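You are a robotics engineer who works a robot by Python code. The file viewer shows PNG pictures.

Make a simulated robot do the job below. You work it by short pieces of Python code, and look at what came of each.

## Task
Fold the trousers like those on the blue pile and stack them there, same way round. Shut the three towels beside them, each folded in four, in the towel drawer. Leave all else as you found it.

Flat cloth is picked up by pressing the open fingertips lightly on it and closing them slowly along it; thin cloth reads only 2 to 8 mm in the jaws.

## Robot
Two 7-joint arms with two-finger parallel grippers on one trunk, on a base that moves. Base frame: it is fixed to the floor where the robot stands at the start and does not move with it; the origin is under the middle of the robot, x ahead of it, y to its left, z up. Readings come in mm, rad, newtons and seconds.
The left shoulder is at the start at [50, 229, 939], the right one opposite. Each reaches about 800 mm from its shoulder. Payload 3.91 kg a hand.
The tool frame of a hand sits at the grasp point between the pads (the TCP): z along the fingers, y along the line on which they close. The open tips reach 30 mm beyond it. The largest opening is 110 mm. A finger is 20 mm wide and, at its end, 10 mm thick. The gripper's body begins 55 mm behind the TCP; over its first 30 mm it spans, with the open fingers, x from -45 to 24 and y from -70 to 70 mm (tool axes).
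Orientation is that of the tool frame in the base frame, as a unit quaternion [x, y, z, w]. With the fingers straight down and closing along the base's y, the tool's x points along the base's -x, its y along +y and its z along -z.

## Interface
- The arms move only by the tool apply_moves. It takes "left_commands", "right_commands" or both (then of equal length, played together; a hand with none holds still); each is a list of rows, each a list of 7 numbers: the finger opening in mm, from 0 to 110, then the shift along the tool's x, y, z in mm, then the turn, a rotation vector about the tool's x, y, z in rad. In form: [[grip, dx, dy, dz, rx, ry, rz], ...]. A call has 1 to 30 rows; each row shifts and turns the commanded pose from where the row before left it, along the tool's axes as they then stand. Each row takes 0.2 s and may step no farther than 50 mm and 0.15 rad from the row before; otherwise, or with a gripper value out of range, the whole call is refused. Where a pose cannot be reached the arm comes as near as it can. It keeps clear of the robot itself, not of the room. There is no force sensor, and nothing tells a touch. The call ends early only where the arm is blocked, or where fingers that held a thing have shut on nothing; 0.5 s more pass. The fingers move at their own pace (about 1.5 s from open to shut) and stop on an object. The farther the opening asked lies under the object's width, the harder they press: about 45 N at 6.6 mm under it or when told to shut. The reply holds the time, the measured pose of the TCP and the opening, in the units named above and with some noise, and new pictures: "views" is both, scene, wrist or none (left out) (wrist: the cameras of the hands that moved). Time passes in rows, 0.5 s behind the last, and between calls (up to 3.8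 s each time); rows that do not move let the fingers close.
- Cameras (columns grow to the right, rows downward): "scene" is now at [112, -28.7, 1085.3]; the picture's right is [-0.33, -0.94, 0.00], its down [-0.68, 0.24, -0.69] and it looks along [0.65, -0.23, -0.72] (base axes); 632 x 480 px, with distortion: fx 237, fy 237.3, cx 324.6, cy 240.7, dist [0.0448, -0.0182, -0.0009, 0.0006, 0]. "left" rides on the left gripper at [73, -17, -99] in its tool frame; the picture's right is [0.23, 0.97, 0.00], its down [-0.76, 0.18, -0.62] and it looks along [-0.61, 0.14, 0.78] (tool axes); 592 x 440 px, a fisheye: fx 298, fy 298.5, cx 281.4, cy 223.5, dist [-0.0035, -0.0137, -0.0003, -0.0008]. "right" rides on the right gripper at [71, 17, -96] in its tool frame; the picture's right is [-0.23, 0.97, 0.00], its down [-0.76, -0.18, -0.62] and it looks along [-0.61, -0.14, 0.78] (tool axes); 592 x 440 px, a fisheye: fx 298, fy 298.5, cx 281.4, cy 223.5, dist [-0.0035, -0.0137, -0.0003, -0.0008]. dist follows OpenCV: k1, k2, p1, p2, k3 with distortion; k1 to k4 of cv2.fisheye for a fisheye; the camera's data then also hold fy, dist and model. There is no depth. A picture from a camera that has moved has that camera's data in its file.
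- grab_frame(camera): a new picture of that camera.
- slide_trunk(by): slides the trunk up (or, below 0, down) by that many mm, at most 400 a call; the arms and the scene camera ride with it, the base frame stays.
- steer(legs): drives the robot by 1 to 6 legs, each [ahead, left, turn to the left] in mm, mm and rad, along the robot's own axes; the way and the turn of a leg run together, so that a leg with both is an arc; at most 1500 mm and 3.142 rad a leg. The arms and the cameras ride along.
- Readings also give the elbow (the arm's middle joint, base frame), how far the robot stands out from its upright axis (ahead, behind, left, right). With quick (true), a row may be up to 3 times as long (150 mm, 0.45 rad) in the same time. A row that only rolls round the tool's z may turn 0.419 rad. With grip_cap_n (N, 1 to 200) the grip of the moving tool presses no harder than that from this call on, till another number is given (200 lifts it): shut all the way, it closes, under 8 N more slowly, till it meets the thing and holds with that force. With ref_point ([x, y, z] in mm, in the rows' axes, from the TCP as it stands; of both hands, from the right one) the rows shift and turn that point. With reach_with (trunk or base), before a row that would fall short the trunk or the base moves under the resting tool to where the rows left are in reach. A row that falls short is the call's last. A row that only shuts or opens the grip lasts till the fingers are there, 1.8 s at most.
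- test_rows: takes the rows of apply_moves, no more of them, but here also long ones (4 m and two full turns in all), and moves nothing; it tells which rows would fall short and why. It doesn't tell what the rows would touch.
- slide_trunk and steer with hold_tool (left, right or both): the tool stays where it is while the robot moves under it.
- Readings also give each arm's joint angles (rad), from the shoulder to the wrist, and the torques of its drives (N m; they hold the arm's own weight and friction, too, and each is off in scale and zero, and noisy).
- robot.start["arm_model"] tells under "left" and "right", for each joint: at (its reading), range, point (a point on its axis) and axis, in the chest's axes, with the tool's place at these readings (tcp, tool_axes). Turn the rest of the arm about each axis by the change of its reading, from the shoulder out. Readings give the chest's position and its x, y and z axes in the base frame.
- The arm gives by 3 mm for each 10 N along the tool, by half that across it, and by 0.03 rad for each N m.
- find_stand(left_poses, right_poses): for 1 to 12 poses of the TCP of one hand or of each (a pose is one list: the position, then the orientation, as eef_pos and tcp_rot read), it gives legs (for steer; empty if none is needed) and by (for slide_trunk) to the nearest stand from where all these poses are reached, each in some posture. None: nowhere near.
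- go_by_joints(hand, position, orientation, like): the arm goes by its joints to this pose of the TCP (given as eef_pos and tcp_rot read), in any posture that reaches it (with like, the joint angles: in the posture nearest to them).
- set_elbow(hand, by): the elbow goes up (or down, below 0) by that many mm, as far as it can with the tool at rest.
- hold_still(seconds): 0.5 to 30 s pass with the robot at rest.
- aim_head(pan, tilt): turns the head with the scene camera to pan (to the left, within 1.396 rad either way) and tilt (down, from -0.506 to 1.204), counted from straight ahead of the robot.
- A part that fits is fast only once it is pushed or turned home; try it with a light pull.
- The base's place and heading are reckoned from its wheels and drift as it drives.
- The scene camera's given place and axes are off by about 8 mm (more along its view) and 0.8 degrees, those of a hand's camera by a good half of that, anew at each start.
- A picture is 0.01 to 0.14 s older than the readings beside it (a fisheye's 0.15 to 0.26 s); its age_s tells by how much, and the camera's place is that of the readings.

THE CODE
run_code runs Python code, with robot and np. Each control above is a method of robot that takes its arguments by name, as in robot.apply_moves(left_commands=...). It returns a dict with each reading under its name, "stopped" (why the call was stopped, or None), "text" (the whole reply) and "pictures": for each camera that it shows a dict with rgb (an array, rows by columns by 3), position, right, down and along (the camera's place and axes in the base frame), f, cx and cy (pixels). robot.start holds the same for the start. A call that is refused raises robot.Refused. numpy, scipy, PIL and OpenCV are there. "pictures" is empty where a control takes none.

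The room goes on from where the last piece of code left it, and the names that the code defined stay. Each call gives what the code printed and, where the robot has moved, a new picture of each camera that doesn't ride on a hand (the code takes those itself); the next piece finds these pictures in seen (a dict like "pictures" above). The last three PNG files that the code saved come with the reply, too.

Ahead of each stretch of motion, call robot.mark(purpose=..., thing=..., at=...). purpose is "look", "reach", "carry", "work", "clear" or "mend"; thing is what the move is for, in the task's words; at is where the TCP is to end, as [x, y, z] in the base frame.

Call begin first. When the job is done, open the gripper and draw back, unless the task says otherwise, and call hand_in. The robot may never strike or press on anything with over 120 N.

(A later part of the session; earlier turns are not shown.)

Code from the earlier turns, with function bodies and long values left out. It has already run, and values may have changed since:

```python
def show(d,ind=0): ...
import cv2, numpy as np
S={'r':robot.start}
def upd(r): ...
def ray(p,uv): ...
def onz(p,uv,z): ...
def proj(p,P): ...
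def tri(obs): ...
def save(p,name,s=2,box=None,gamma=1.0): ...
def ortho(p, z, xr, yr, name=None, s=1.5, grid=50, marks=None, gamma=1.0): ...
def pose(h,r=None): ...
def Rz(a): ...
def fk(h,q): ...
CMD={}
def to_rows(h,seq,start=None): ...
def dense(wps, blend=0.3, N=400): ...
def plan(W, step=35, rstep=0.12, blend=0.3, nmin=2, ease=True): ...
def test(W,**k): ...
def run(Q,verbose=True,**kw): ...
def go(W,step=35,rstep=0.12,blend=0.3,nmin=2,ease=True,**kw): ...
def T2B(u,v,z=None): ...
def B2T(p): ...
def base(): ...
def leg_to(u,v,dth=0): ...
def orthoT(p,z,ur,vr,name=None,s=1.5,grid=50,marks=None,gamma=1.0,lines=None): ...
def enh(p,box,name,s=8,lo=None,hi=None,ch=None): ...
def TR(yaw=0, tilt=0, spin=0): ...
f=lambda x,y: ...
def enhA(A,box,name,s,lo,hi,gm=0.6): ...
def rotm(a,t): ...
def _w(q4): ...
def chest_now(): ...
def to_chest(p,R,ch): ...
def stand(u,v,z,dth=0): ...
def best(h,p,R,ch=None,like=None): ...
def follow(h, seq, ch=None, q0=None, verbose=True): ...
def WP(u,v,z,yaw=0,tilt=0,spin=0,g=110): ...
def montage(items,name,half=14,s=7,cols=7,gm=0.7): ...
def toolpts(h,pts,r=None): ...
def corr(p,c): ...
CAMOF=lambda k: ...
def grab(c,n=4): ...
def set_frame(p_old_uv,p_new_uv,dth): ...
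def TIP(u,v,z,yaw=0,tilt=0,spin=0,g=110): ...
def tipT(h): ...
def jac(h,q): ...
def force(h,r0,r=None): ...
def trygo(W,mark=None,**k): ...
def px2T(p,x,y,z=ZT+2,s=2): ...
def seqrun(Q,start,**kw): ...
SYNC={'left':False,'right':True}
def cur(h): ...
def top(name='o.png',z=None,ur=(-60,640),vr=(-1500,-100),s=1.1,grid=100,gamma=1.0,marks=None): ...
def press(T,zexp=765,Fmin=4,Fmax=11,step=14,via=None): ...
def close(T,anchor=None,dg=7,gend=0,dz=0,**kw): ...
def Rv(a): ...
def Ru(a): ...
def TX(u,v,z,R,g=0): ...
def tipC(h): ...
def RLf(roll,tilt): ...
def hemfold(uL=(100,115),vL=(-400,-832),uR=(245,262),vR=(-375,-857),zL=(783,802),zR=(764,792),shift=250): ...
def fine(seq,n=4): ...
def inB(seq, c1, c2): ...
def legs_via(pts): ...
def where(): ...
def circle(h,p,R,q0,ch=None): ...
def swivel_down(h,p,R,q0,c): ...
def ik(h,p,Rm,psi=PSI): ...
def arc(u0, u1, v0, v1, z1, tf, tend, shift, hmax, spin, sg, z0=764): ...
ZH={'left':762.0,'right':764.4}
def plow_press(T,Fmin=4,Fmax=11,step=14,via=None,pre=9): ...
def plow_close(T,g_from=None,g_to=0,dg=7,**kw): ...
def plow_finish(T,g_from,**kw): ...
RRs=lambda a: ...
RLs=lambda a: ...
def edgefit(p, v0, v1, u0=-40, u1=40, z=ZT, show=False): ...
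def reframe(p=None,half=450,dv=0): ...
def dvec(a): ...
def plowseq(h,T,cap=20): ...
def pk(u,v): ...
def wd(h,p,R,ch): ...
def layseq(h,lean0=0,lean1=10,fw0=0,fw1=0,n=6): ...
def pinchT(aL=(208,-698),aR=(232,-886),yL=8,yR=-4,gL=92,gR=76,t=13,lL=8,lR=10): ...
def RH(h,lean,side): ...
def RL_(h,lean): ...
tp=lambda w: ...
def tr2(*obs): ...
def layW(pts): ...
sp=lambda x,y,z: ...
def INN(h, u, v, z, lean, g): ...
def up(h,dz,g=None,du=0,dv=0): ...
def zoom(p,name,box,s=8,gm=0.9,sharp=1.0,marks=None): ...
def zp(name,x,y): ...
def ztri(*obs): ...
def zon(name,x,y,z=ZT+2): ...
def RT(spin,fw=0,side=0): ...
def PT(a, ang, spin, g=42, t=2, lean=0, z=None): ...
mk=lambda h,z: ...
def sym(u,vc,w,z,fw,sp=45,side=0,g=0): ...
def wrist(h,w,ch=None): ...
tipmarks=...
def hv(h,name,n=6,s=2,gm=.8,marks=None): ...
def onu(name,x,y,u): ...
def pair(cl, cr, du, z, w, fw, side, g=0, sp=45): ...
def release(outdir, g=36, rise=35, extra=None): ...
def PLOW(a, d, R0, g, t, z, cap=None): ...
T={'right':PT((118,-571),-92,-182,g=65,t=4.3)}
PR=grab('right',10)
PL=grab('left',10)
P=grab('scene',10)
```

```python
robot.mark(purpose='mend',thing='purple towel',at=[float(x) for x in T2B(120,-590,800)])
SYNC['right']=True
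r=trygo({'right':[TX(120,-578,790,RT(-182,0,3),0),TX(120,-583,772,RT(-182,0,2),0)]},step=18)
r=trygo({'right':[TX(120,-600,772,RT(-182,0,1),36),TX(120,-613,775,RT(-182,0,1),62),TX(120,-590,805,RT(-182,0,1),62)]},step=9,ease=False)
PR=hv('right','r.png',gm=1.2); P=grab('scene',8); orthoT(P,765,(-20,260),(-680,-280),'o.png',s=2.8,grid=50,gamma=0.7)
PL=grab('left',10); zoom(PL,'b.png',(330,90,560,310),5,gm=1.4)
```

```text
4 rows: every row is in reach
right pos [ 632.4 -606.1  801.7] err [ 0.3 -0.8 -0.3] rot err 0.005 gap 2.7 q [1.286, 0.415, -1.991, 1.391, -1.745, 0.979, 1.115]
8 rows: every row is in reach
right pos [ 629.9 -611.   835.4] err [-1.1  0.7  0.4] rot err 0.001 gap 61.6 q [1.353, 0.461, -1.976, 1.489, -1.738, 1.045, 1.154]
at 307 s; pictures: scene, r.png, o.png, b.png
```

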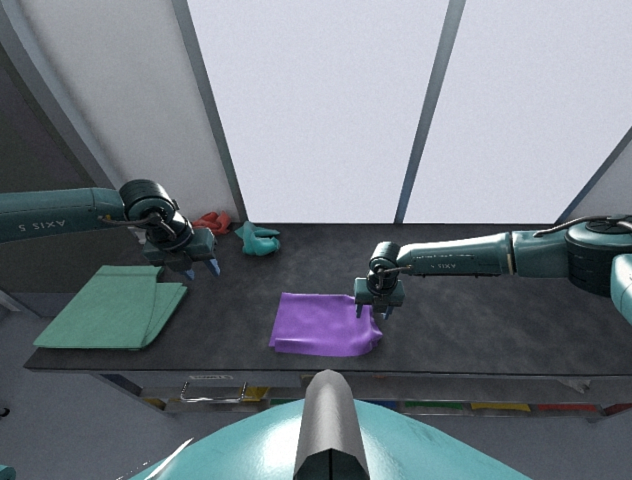

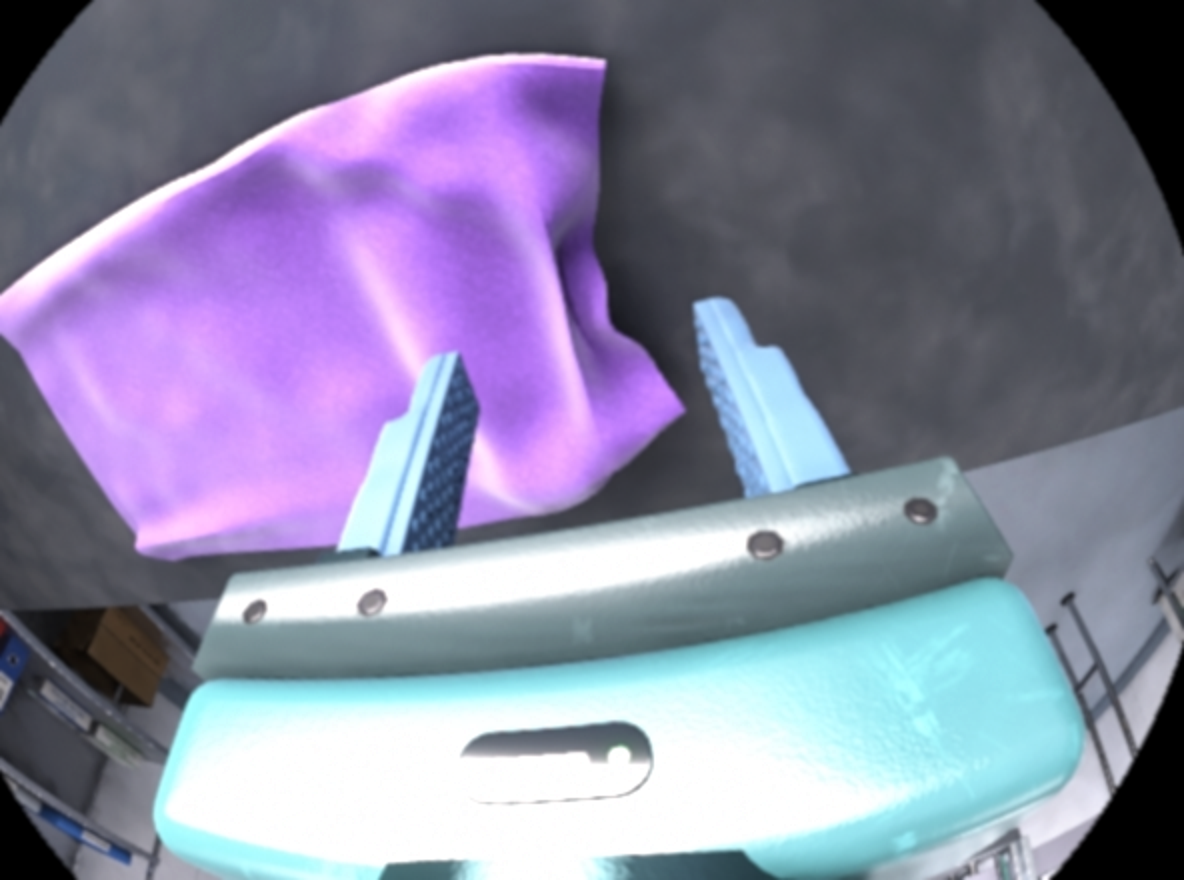

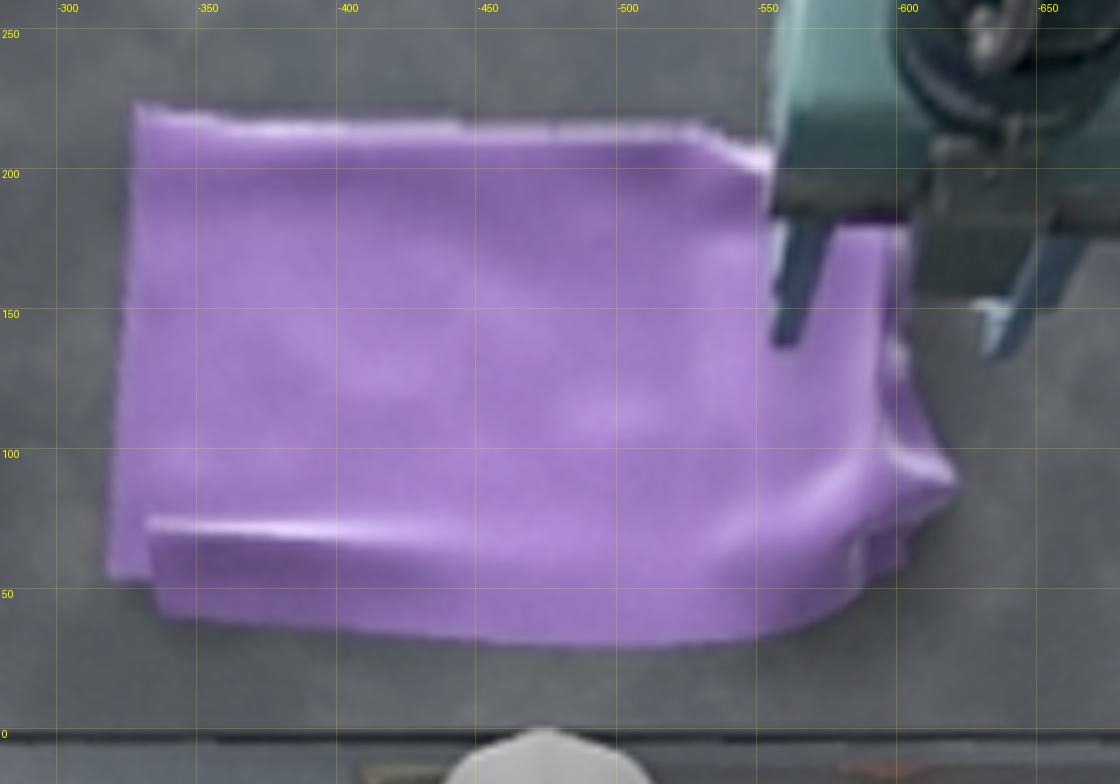

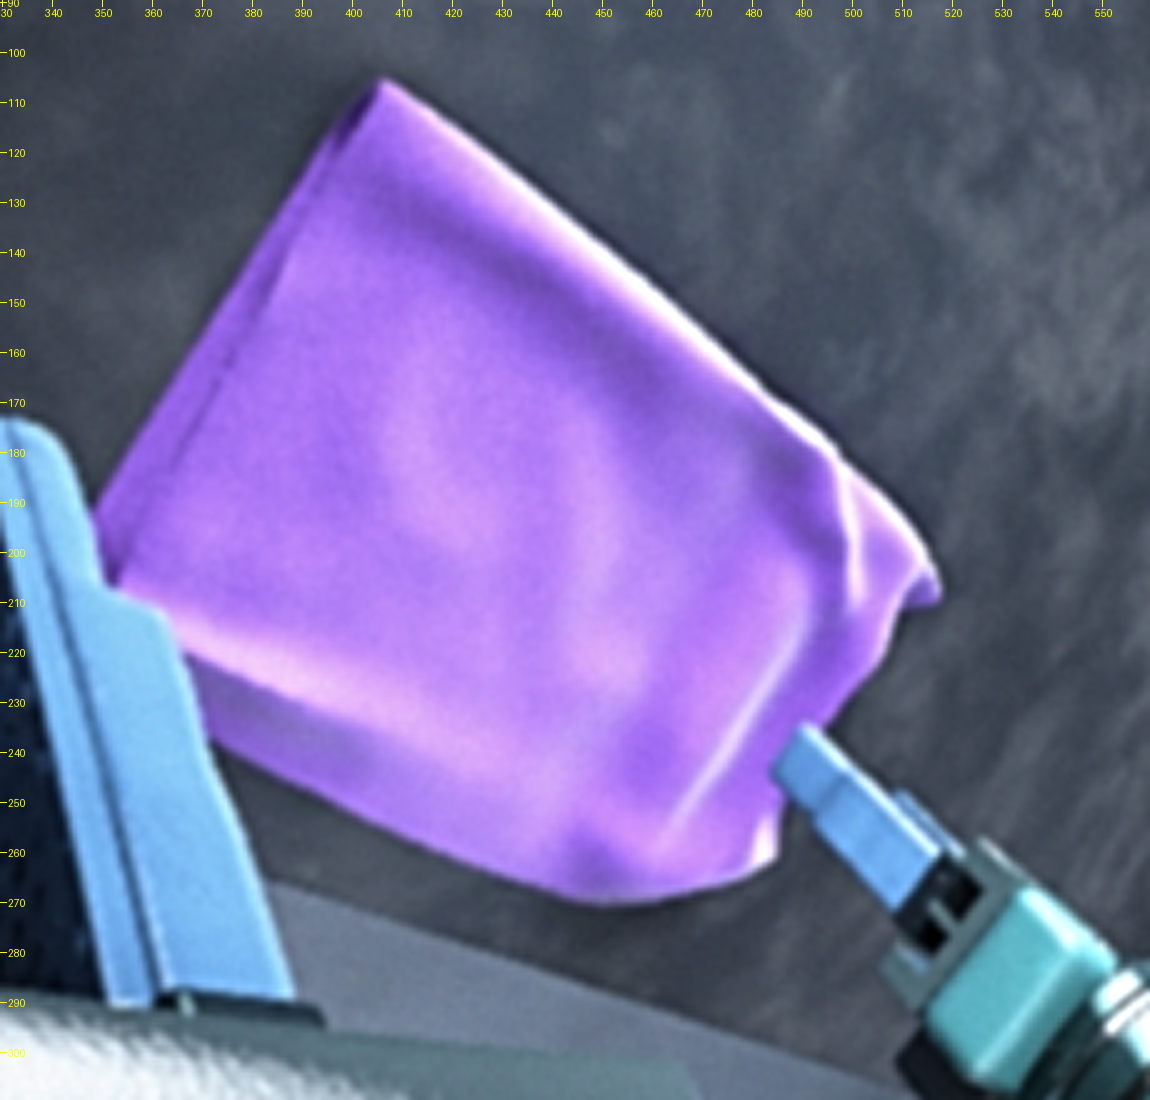

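```python
zoom(P,'c.png',(255,285,395,365),8,gm=0.7); zoom(PR,'a.png',(240,130,360,270),7,gm=1.2)
```

```text
at 307 s; pictures: c.png, a.png
```

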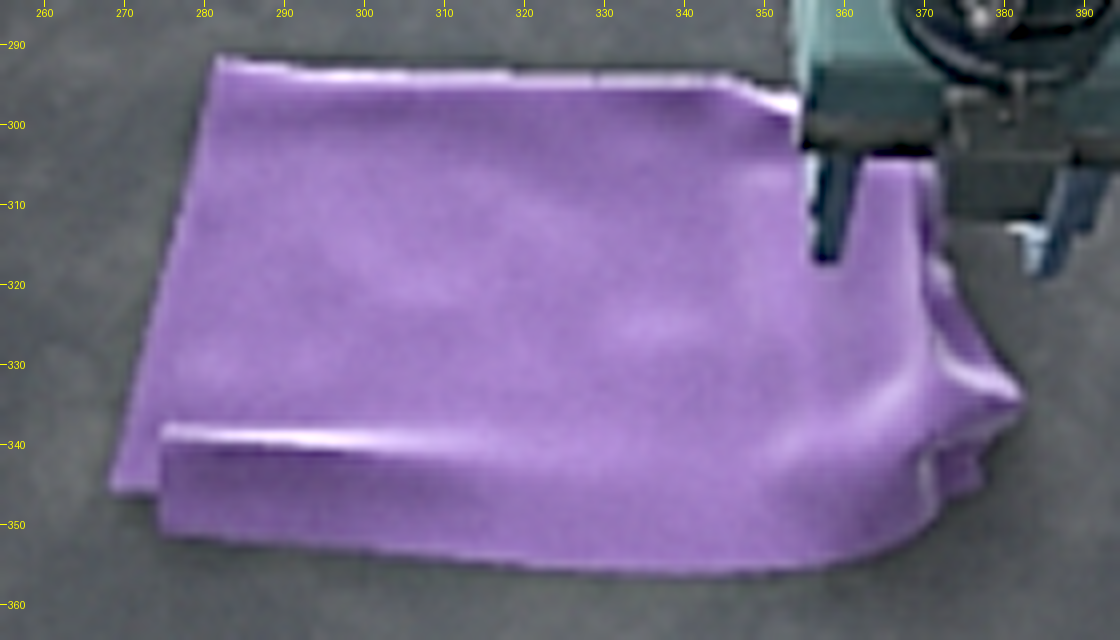

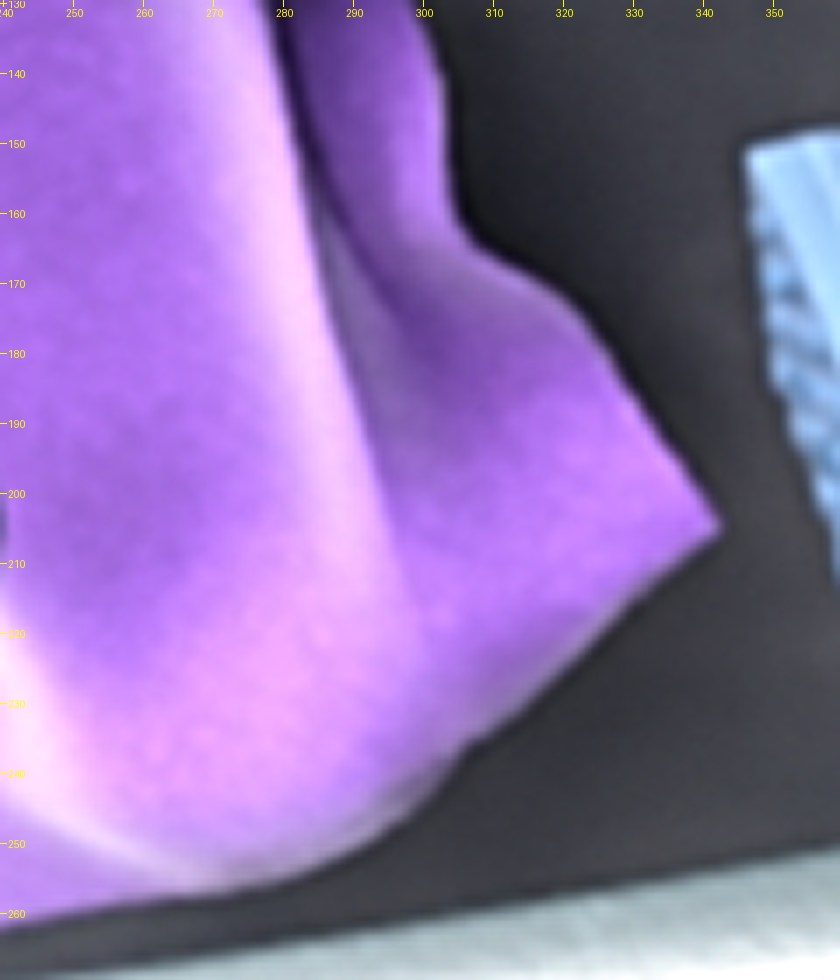

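```python
Bp,res=ztri(('c.png',1022,400),('a.png',722,527)); print('B',Bp,res,'C',zon('c.png',982,487),'A',zon('c.png',160,532),'D',zon('c.png',110,490))
print('B root',ztri(('c.png',945,380),('a.png',470,280)))
```

```text
B [  79.  -616.2  781.9] [[-0.4, -0.1], [1.6, 0.0]] C [  58.2 -603.5  764. ] A [  41.  -336.8  764. ] D [  54.2 -318.1  764. ]
B root (array([  97.5, -597.2,  757.8]), [[-0.2, -0.1], [0.9, 0.0]])
at 307 s; pictures: none, as the robot has not moved
```

```python
T={'left':PT((58,-355),133,223,g=36,t=2.4),'right':PT((83,-592),-98,-188,g=42,t=1.5,z=ZH['right']+1)}
for h in T: SYNC[h]=True
robot.mark(purpose='mend',thing='purple towel',at=[float(x) for x in mk('left',766)[0]])
r=trygo({'left':[mk('left',860),mk('left',795)],'right':[up('right',4,42,du=-15,dv=-10),mk('right',800)]},step=35,rstep=0.14)
PL=hv('left','l.png',gm=1.1,marks=tipmarks('left')); PR=hv('right','r.png',gm=1.1,marks=tipmarks('right'))
```

```text
9 rows: every row is in reach
left pos [ 600.6 -352.8  823.6] err [-0.1 -0.  -0.6] rot err 0.002 gap 37.1 q [1.333, 0.562, -2.049, 1.778, -1.965, 1.007, 2.122]
right pos [ 588.2 -627.3  829.2] err [ 0.6 -0.1 -0.4] rot err 0.003 gap 42.9 q [1.36, 0.567, -2.03, 1.663, -1.838, 1.009, 1.363]
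at 309 s; pictures: scene, l.png, r.png
```

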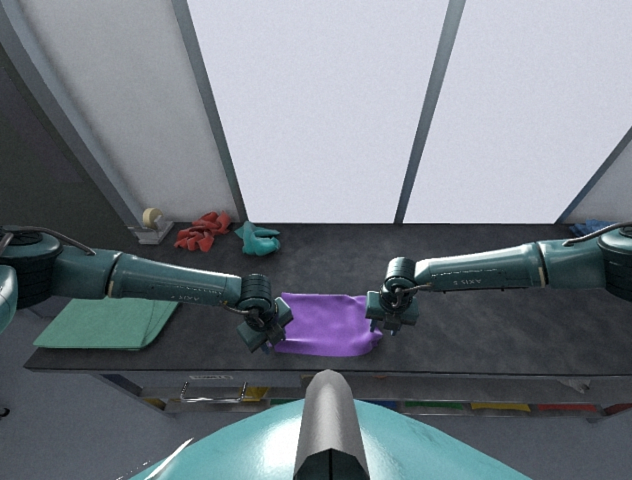

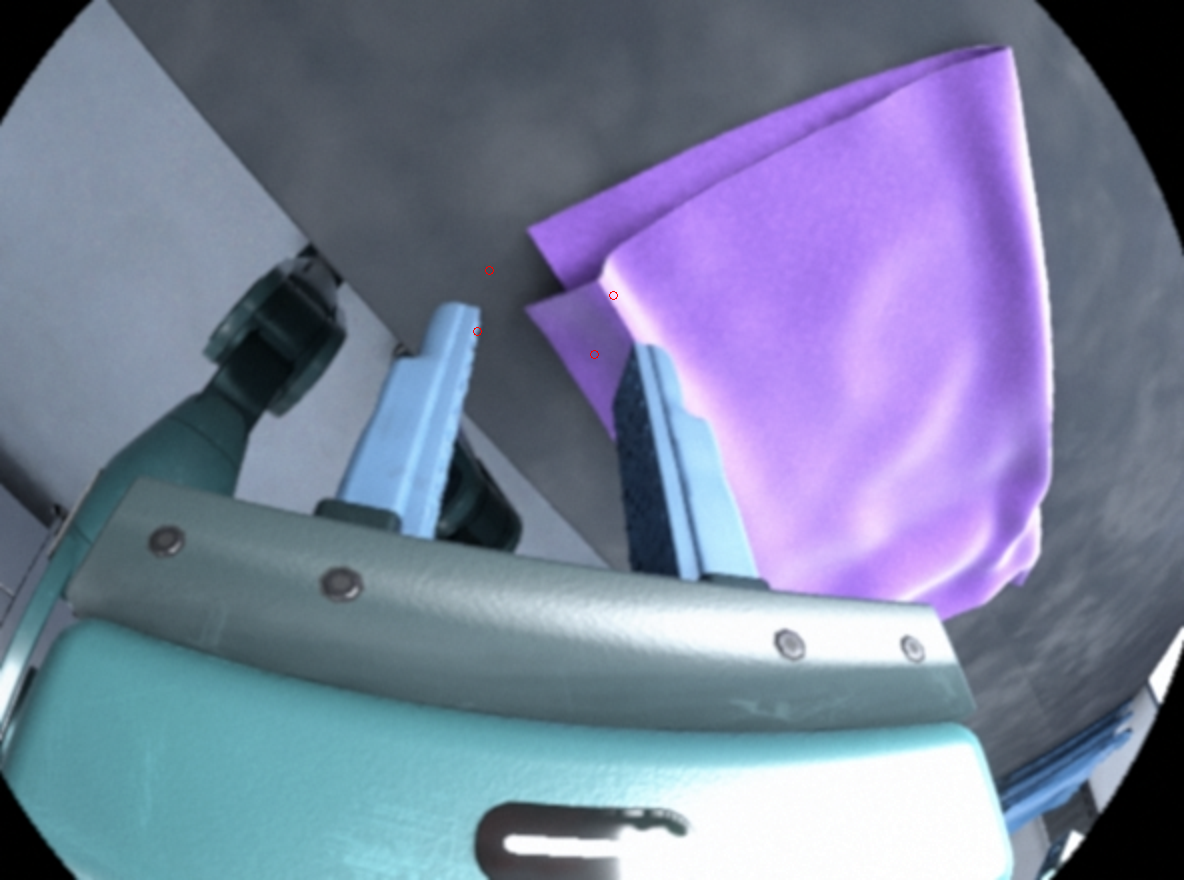

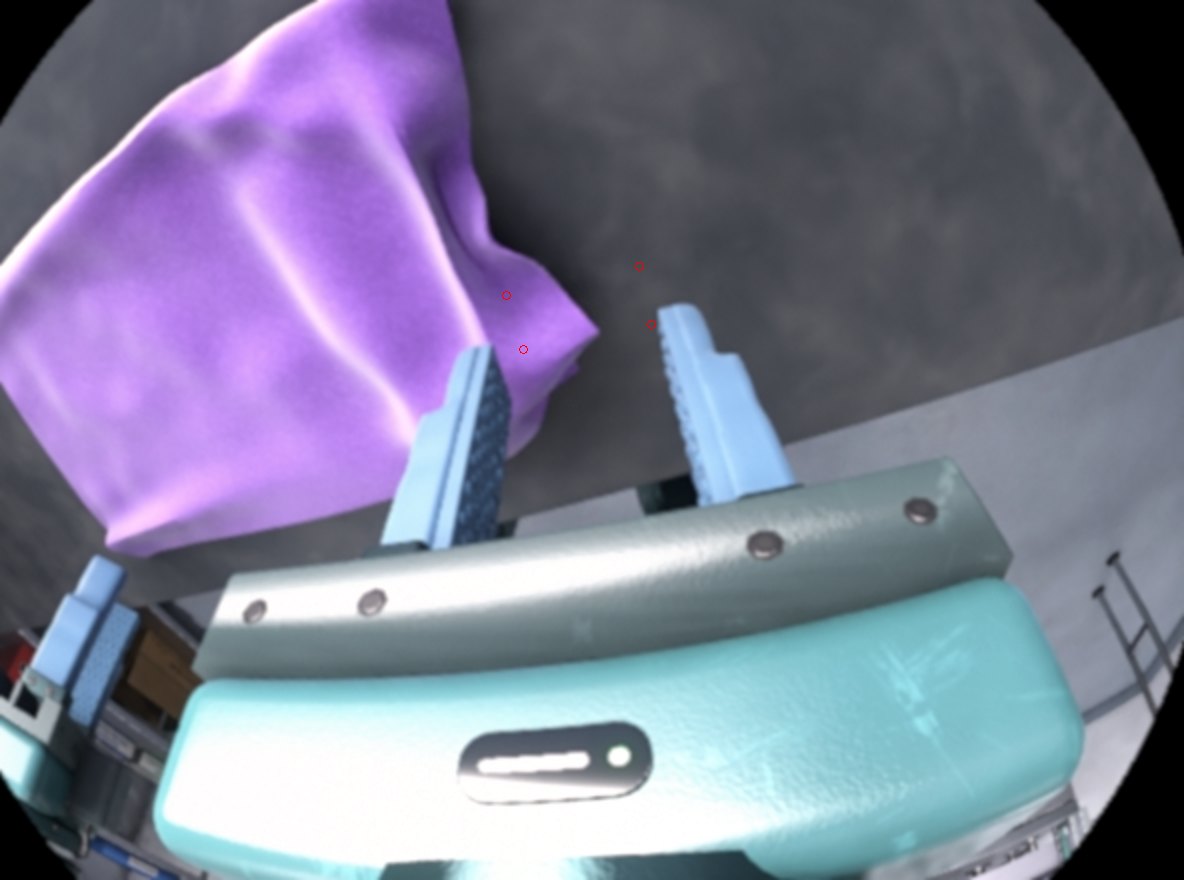

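```python
def feet(h):
    p,R=pose(h); g=S['r'][h+'_finger_gap']; d=np.r_[T2B(*T[h]['d'])-T2B(0,0),0]; sy=np.sign(R.apply([0,1,0])@d)
    return B2T(p+R.apply([[0,-sy*g/2,30],[0,sy*g/2,30]])).round(1).tolist()
T['left']['a']=(59,-356)
plow_press(T,pre=6,step=20,Fmin=6,Fmax=14)
print({h:feet(h) for h in T})
r=plow_finish(T,g_from=None,dg=7,grip_cap_n=22)
print({h:feet(h) for h in T})
PL=hv('left','l.png',gm=1.1); PR=hv('right','r.png',gm=1.1)
```

```text
3 rows: every row is in reach
left dz -3 lag [-0.2  0.5  2.7] [-0.9  0.8  6.3]
right dz -3 lag [0.2 0.4 1.5] [ 0.  -0.2  5.1]
right dz -4.5 lag [0.2 0.4 2.8] [ 0.5 -0.9  8.2]
{'left': [[59.1, -355.7, 764.1], [34.2, -328.8, 762.4]], 'right': [[83.4, -591.2, 765.3], [77.5, -633.3, 764.3]]}
left tip [  57.8 -354.8  764.4] [ 1.4 -0.2  6.1] gap 2.0
right tip [  83.7 -593.4  765.4] [ 1.6 -1.6  6.6] gap 2.7
{'left': [[58.5, -355.5, 764.6], [57.2, -354.0, 764.2]], 'right': [[83.8, -592.0, 765.5], [83.5, -594.7, 765.2]]}
at 313 s; pictures: scene, l.png, r.png
```

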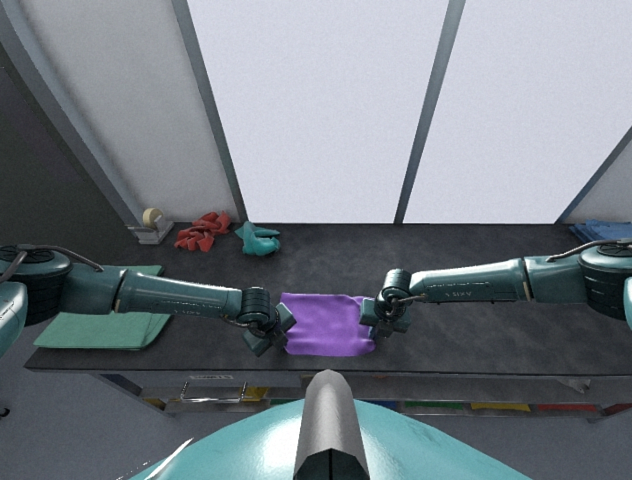

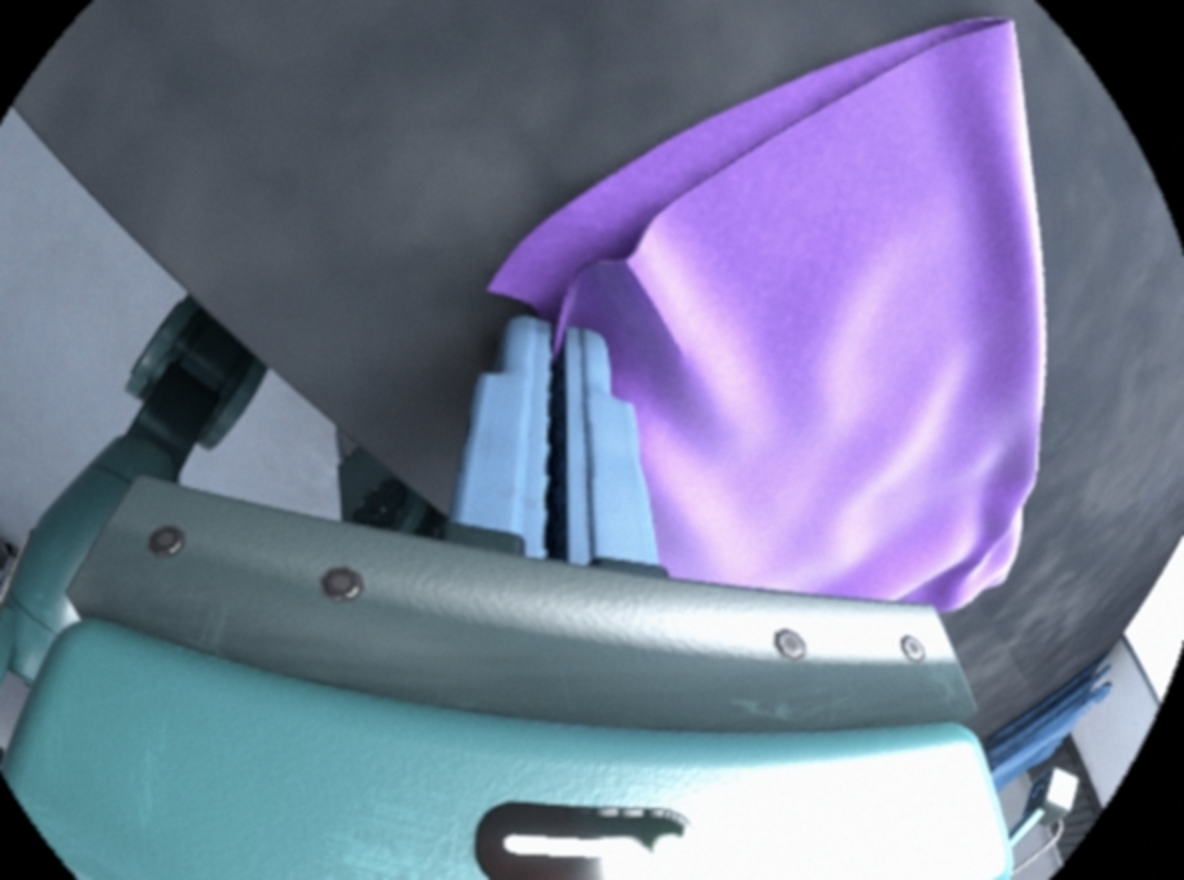

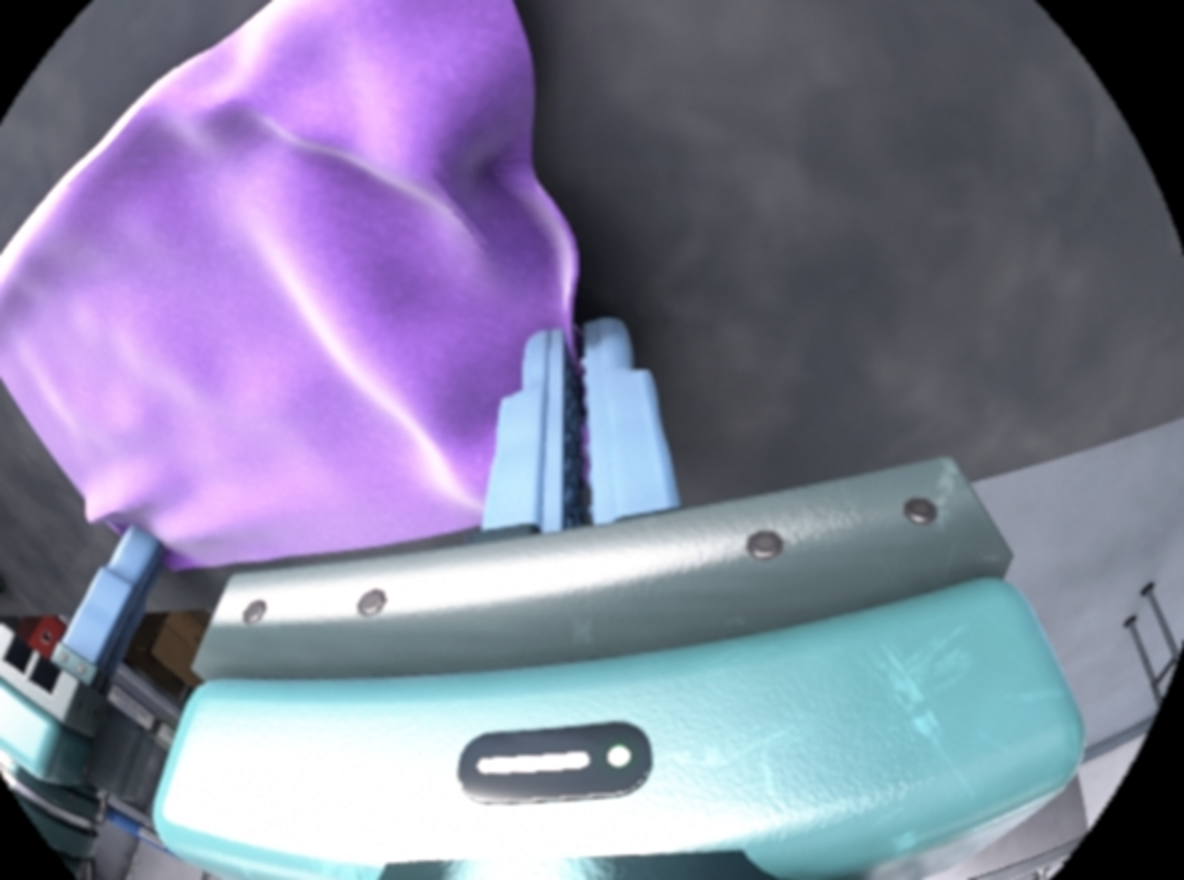

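```python
for h in T: SYNC[h]=False
vc=-480
W={'left':[TX(66,-355,795,RT(224,0,0),0),sym(110,vc,258,880,3,side=5)['left']],'right':[TX(85,-596,797,RT(-195,0,2),0),sym(110,vc,258,880,3,side=5)['right']]}
r=trygo(W,step=28,rstep=0.14)
P=grab('scene',6); zoom(P,'c.png',(235,250,425,375),6,gm=0.7); PL=hv('left','l.png',gm=1.1); PR=hv('right','r.png',gm=1.1)
```

```text
7 rows: every row is in reach
left pos [ 661.1 -371.   910.5] err [-0.9  0.3  0.7] rot err 0.004 gap 2.0 q [1.477, 0.588, -1.913, 1.728, -1.738, 1.098, 1.965]
right pos [ 615.9 -629.8  910.4] err [0.  0.6 0.6] rot err 0.006 gap 3.1 q [1.45, 0.661, -1.883, 1.751, -1.754, 1.112, 1.937]
at 316 s; pictures: scene, c.png, l.png, r.png
```

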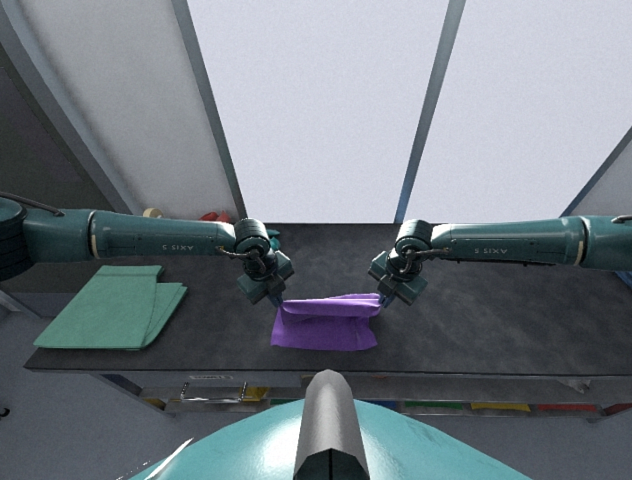

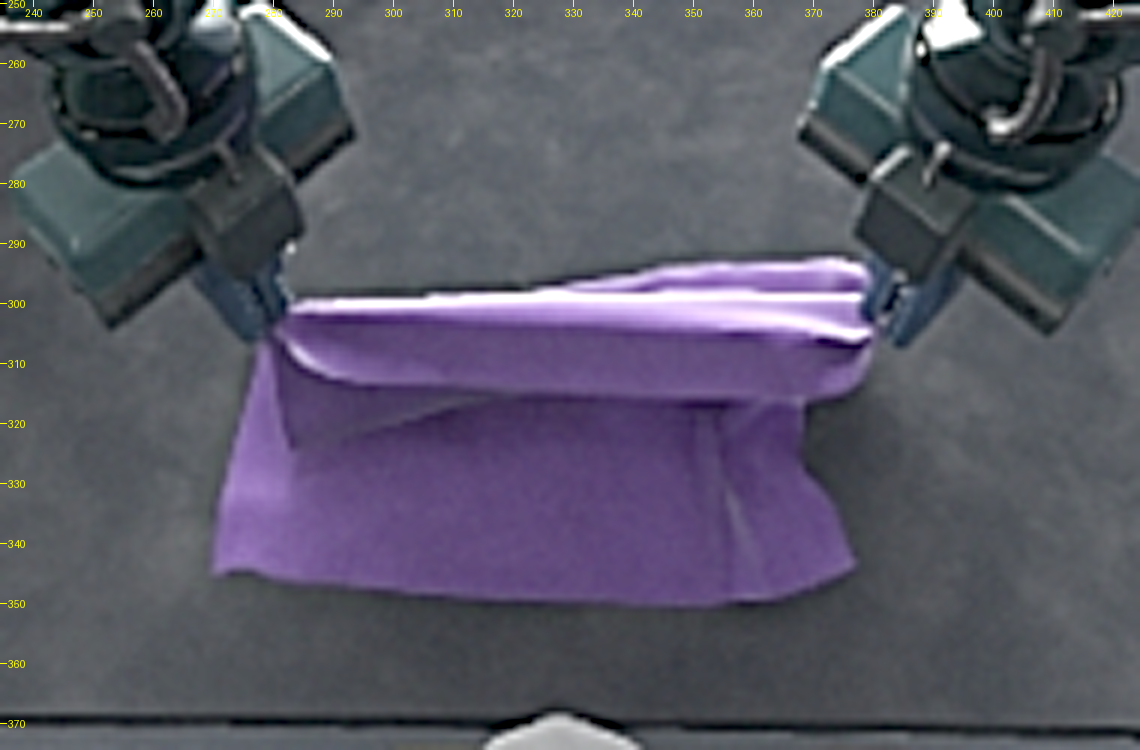

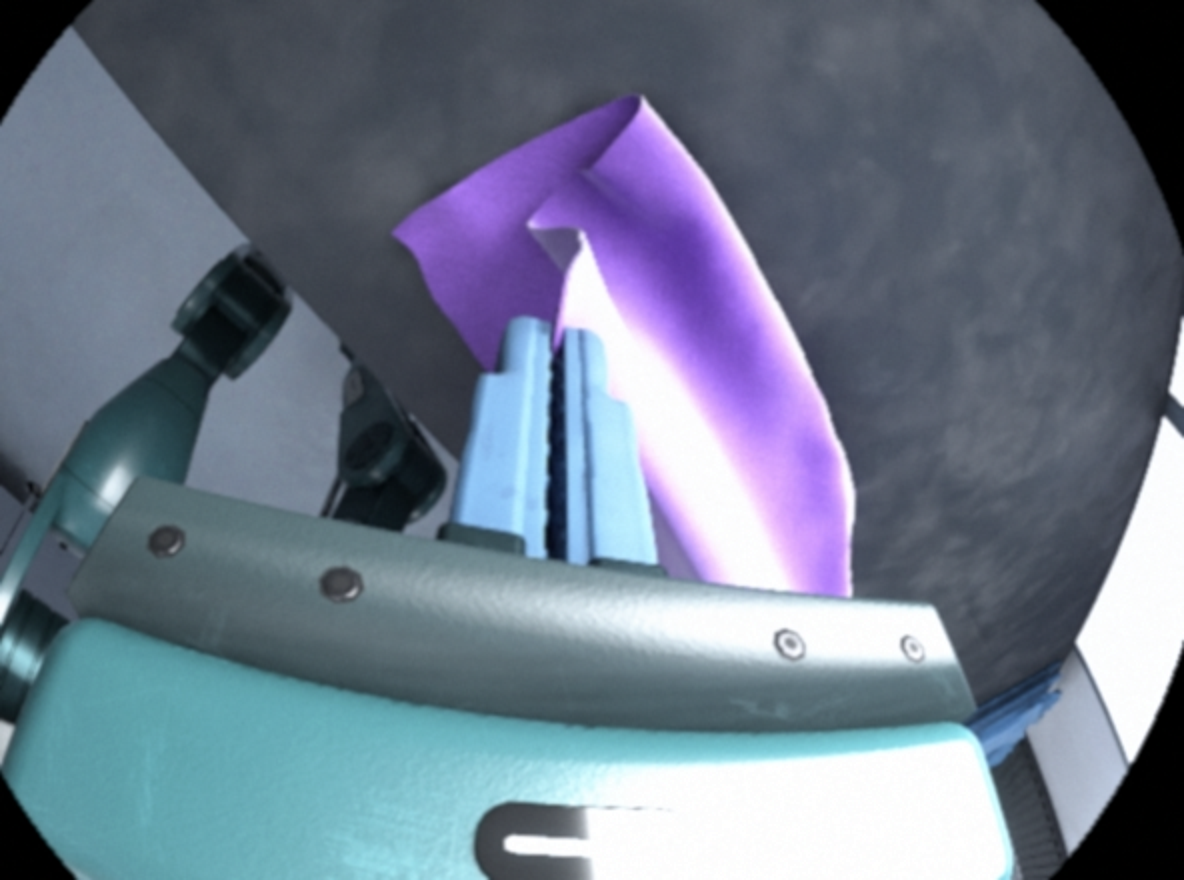

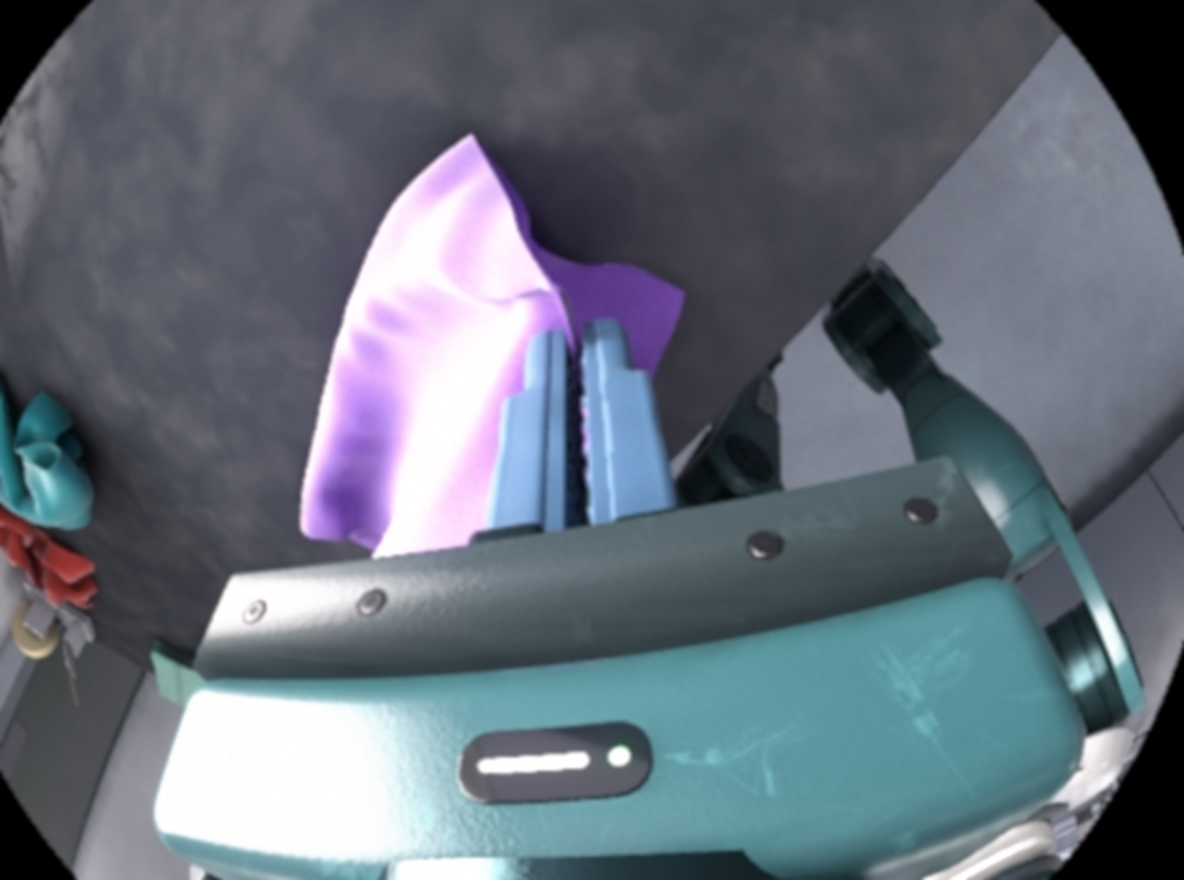

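```python
path=[sym(105,vc,264,1000,3,side=8),sym(50,vc,268,1105,3,side=8),sym(-28,vc,272,1125,0,side=8)]
W={h:[p[h] for p in path] for h in T}
r=trygo(W,step=35)
print({h:(pose(h)[0]-CMD[h][0]).round(1) for h in T})
P=grab('scene',6); zoom(P,'c.png',(200,250,480,420),4,gm=0.6); PL=hv('left','l.png',gm=1.3); PR=hv('right','r.png',gm=1.3)
```

```text
10 rows: every row is in reach
left pos [ 527.8 -338.5 1156. ] err [-1.3  0.5  1.3] rot err 0.008 gap 2.0 q [1.972, 0.859, -1.616, 2.283, -1.183, 1.452, 2.194]
right pos [ 480.7 -613.8 1155.4] err [0.7 1.2 0.7] rot err 0.004 gap 3.1 q [1.944, 0.935, -1.587, 2.3, -1.187, 1.494, 2.169]
{'left': array([-1.3,  0.5,  1.3]), 'right': array([0.7, 1.2, 0.7])}
at 320 s; pictures: scene, c.png, l.png, r.png
```

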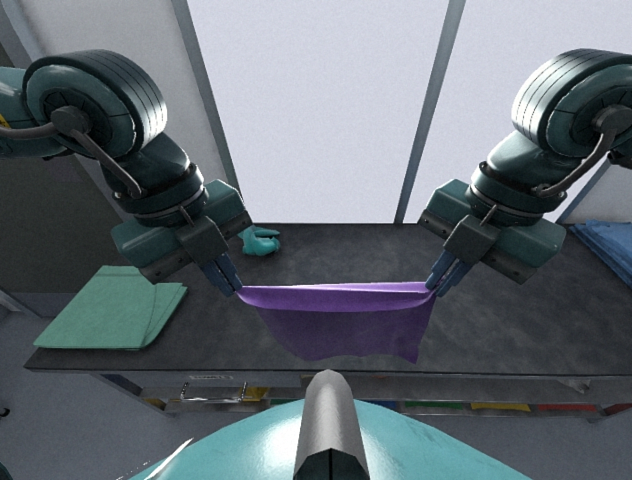

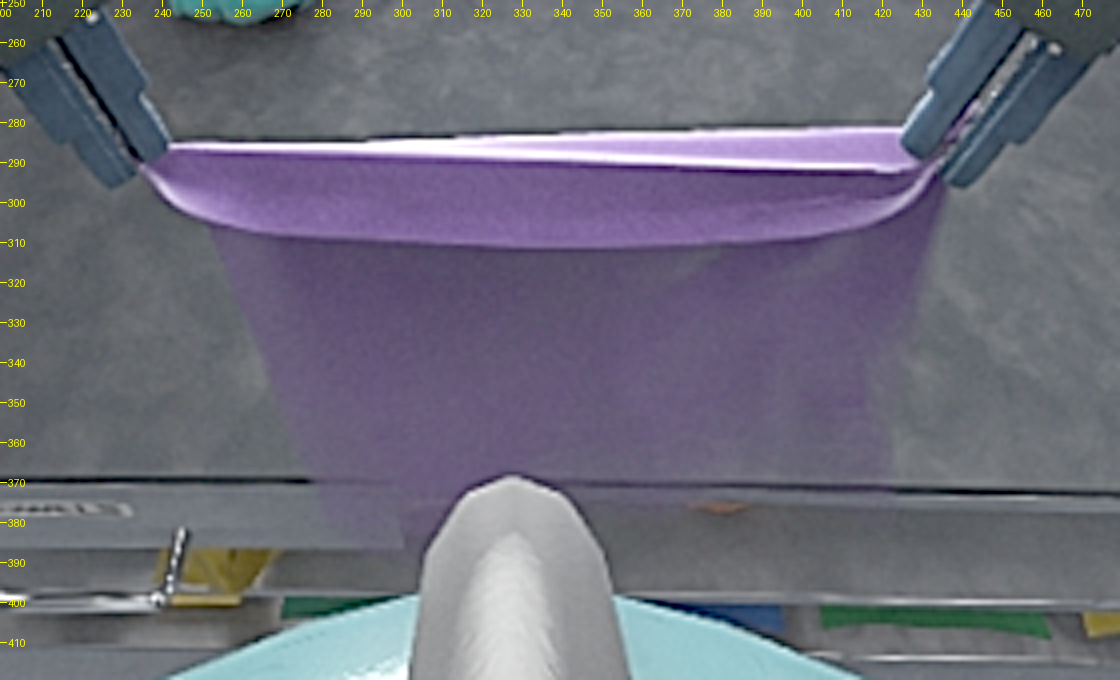

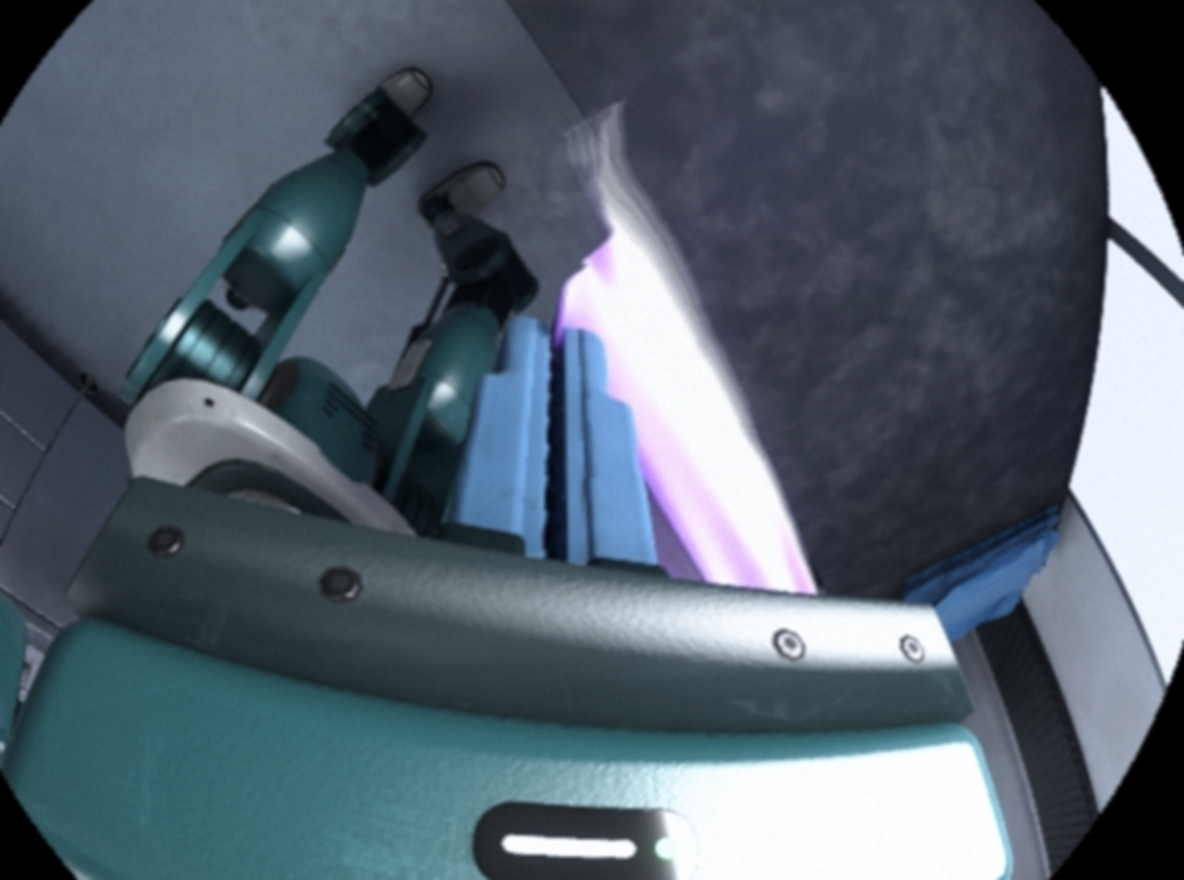

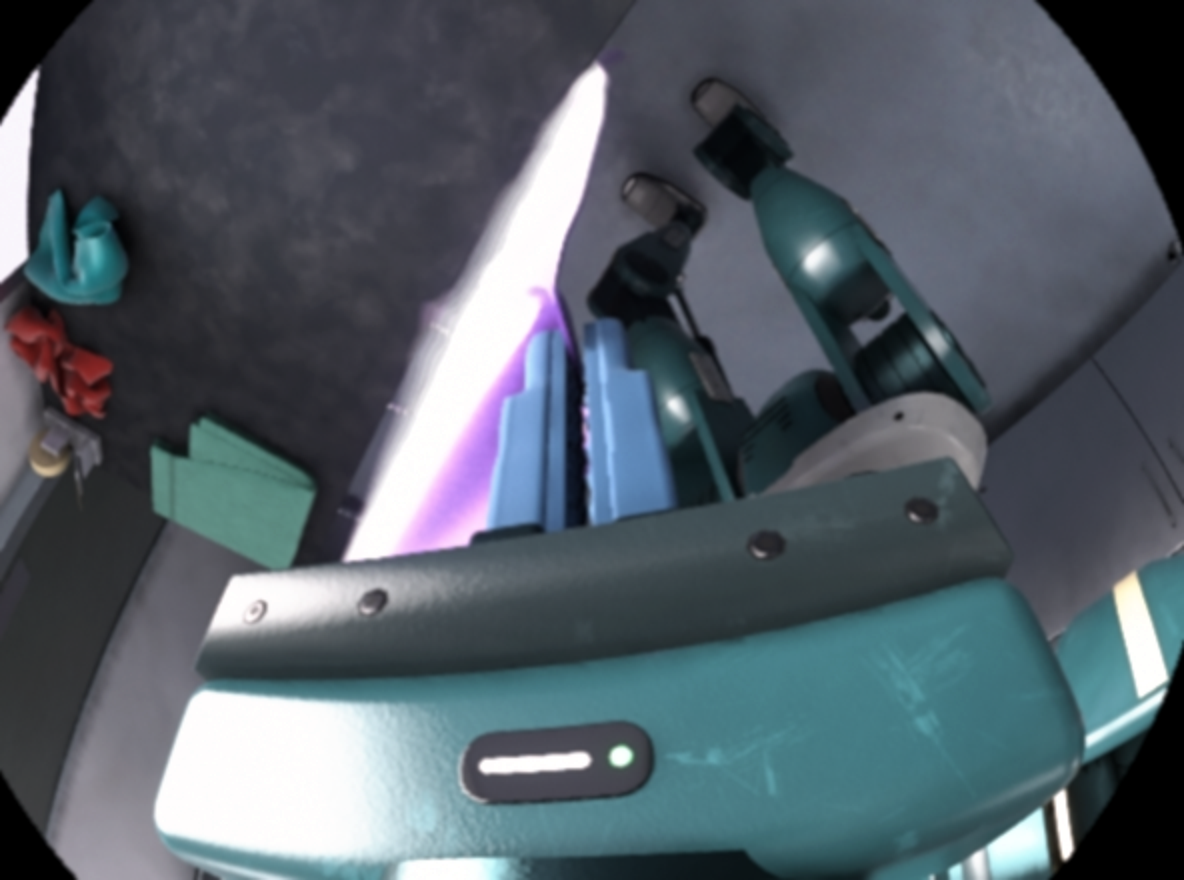

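```python
P=grab('scene',10); zoom(P,'a.png',(375,255,460,340),11,gm=0.6); zoom(P,'b.png',(205,255,290,340),11,gm=0.6)
PR=grab('right',8); zoom(PR,'c.png',(190,110,350,290),6,gm=1.6)
```

```text
at 322 s; pictures: a.png, b.png, c.png
```

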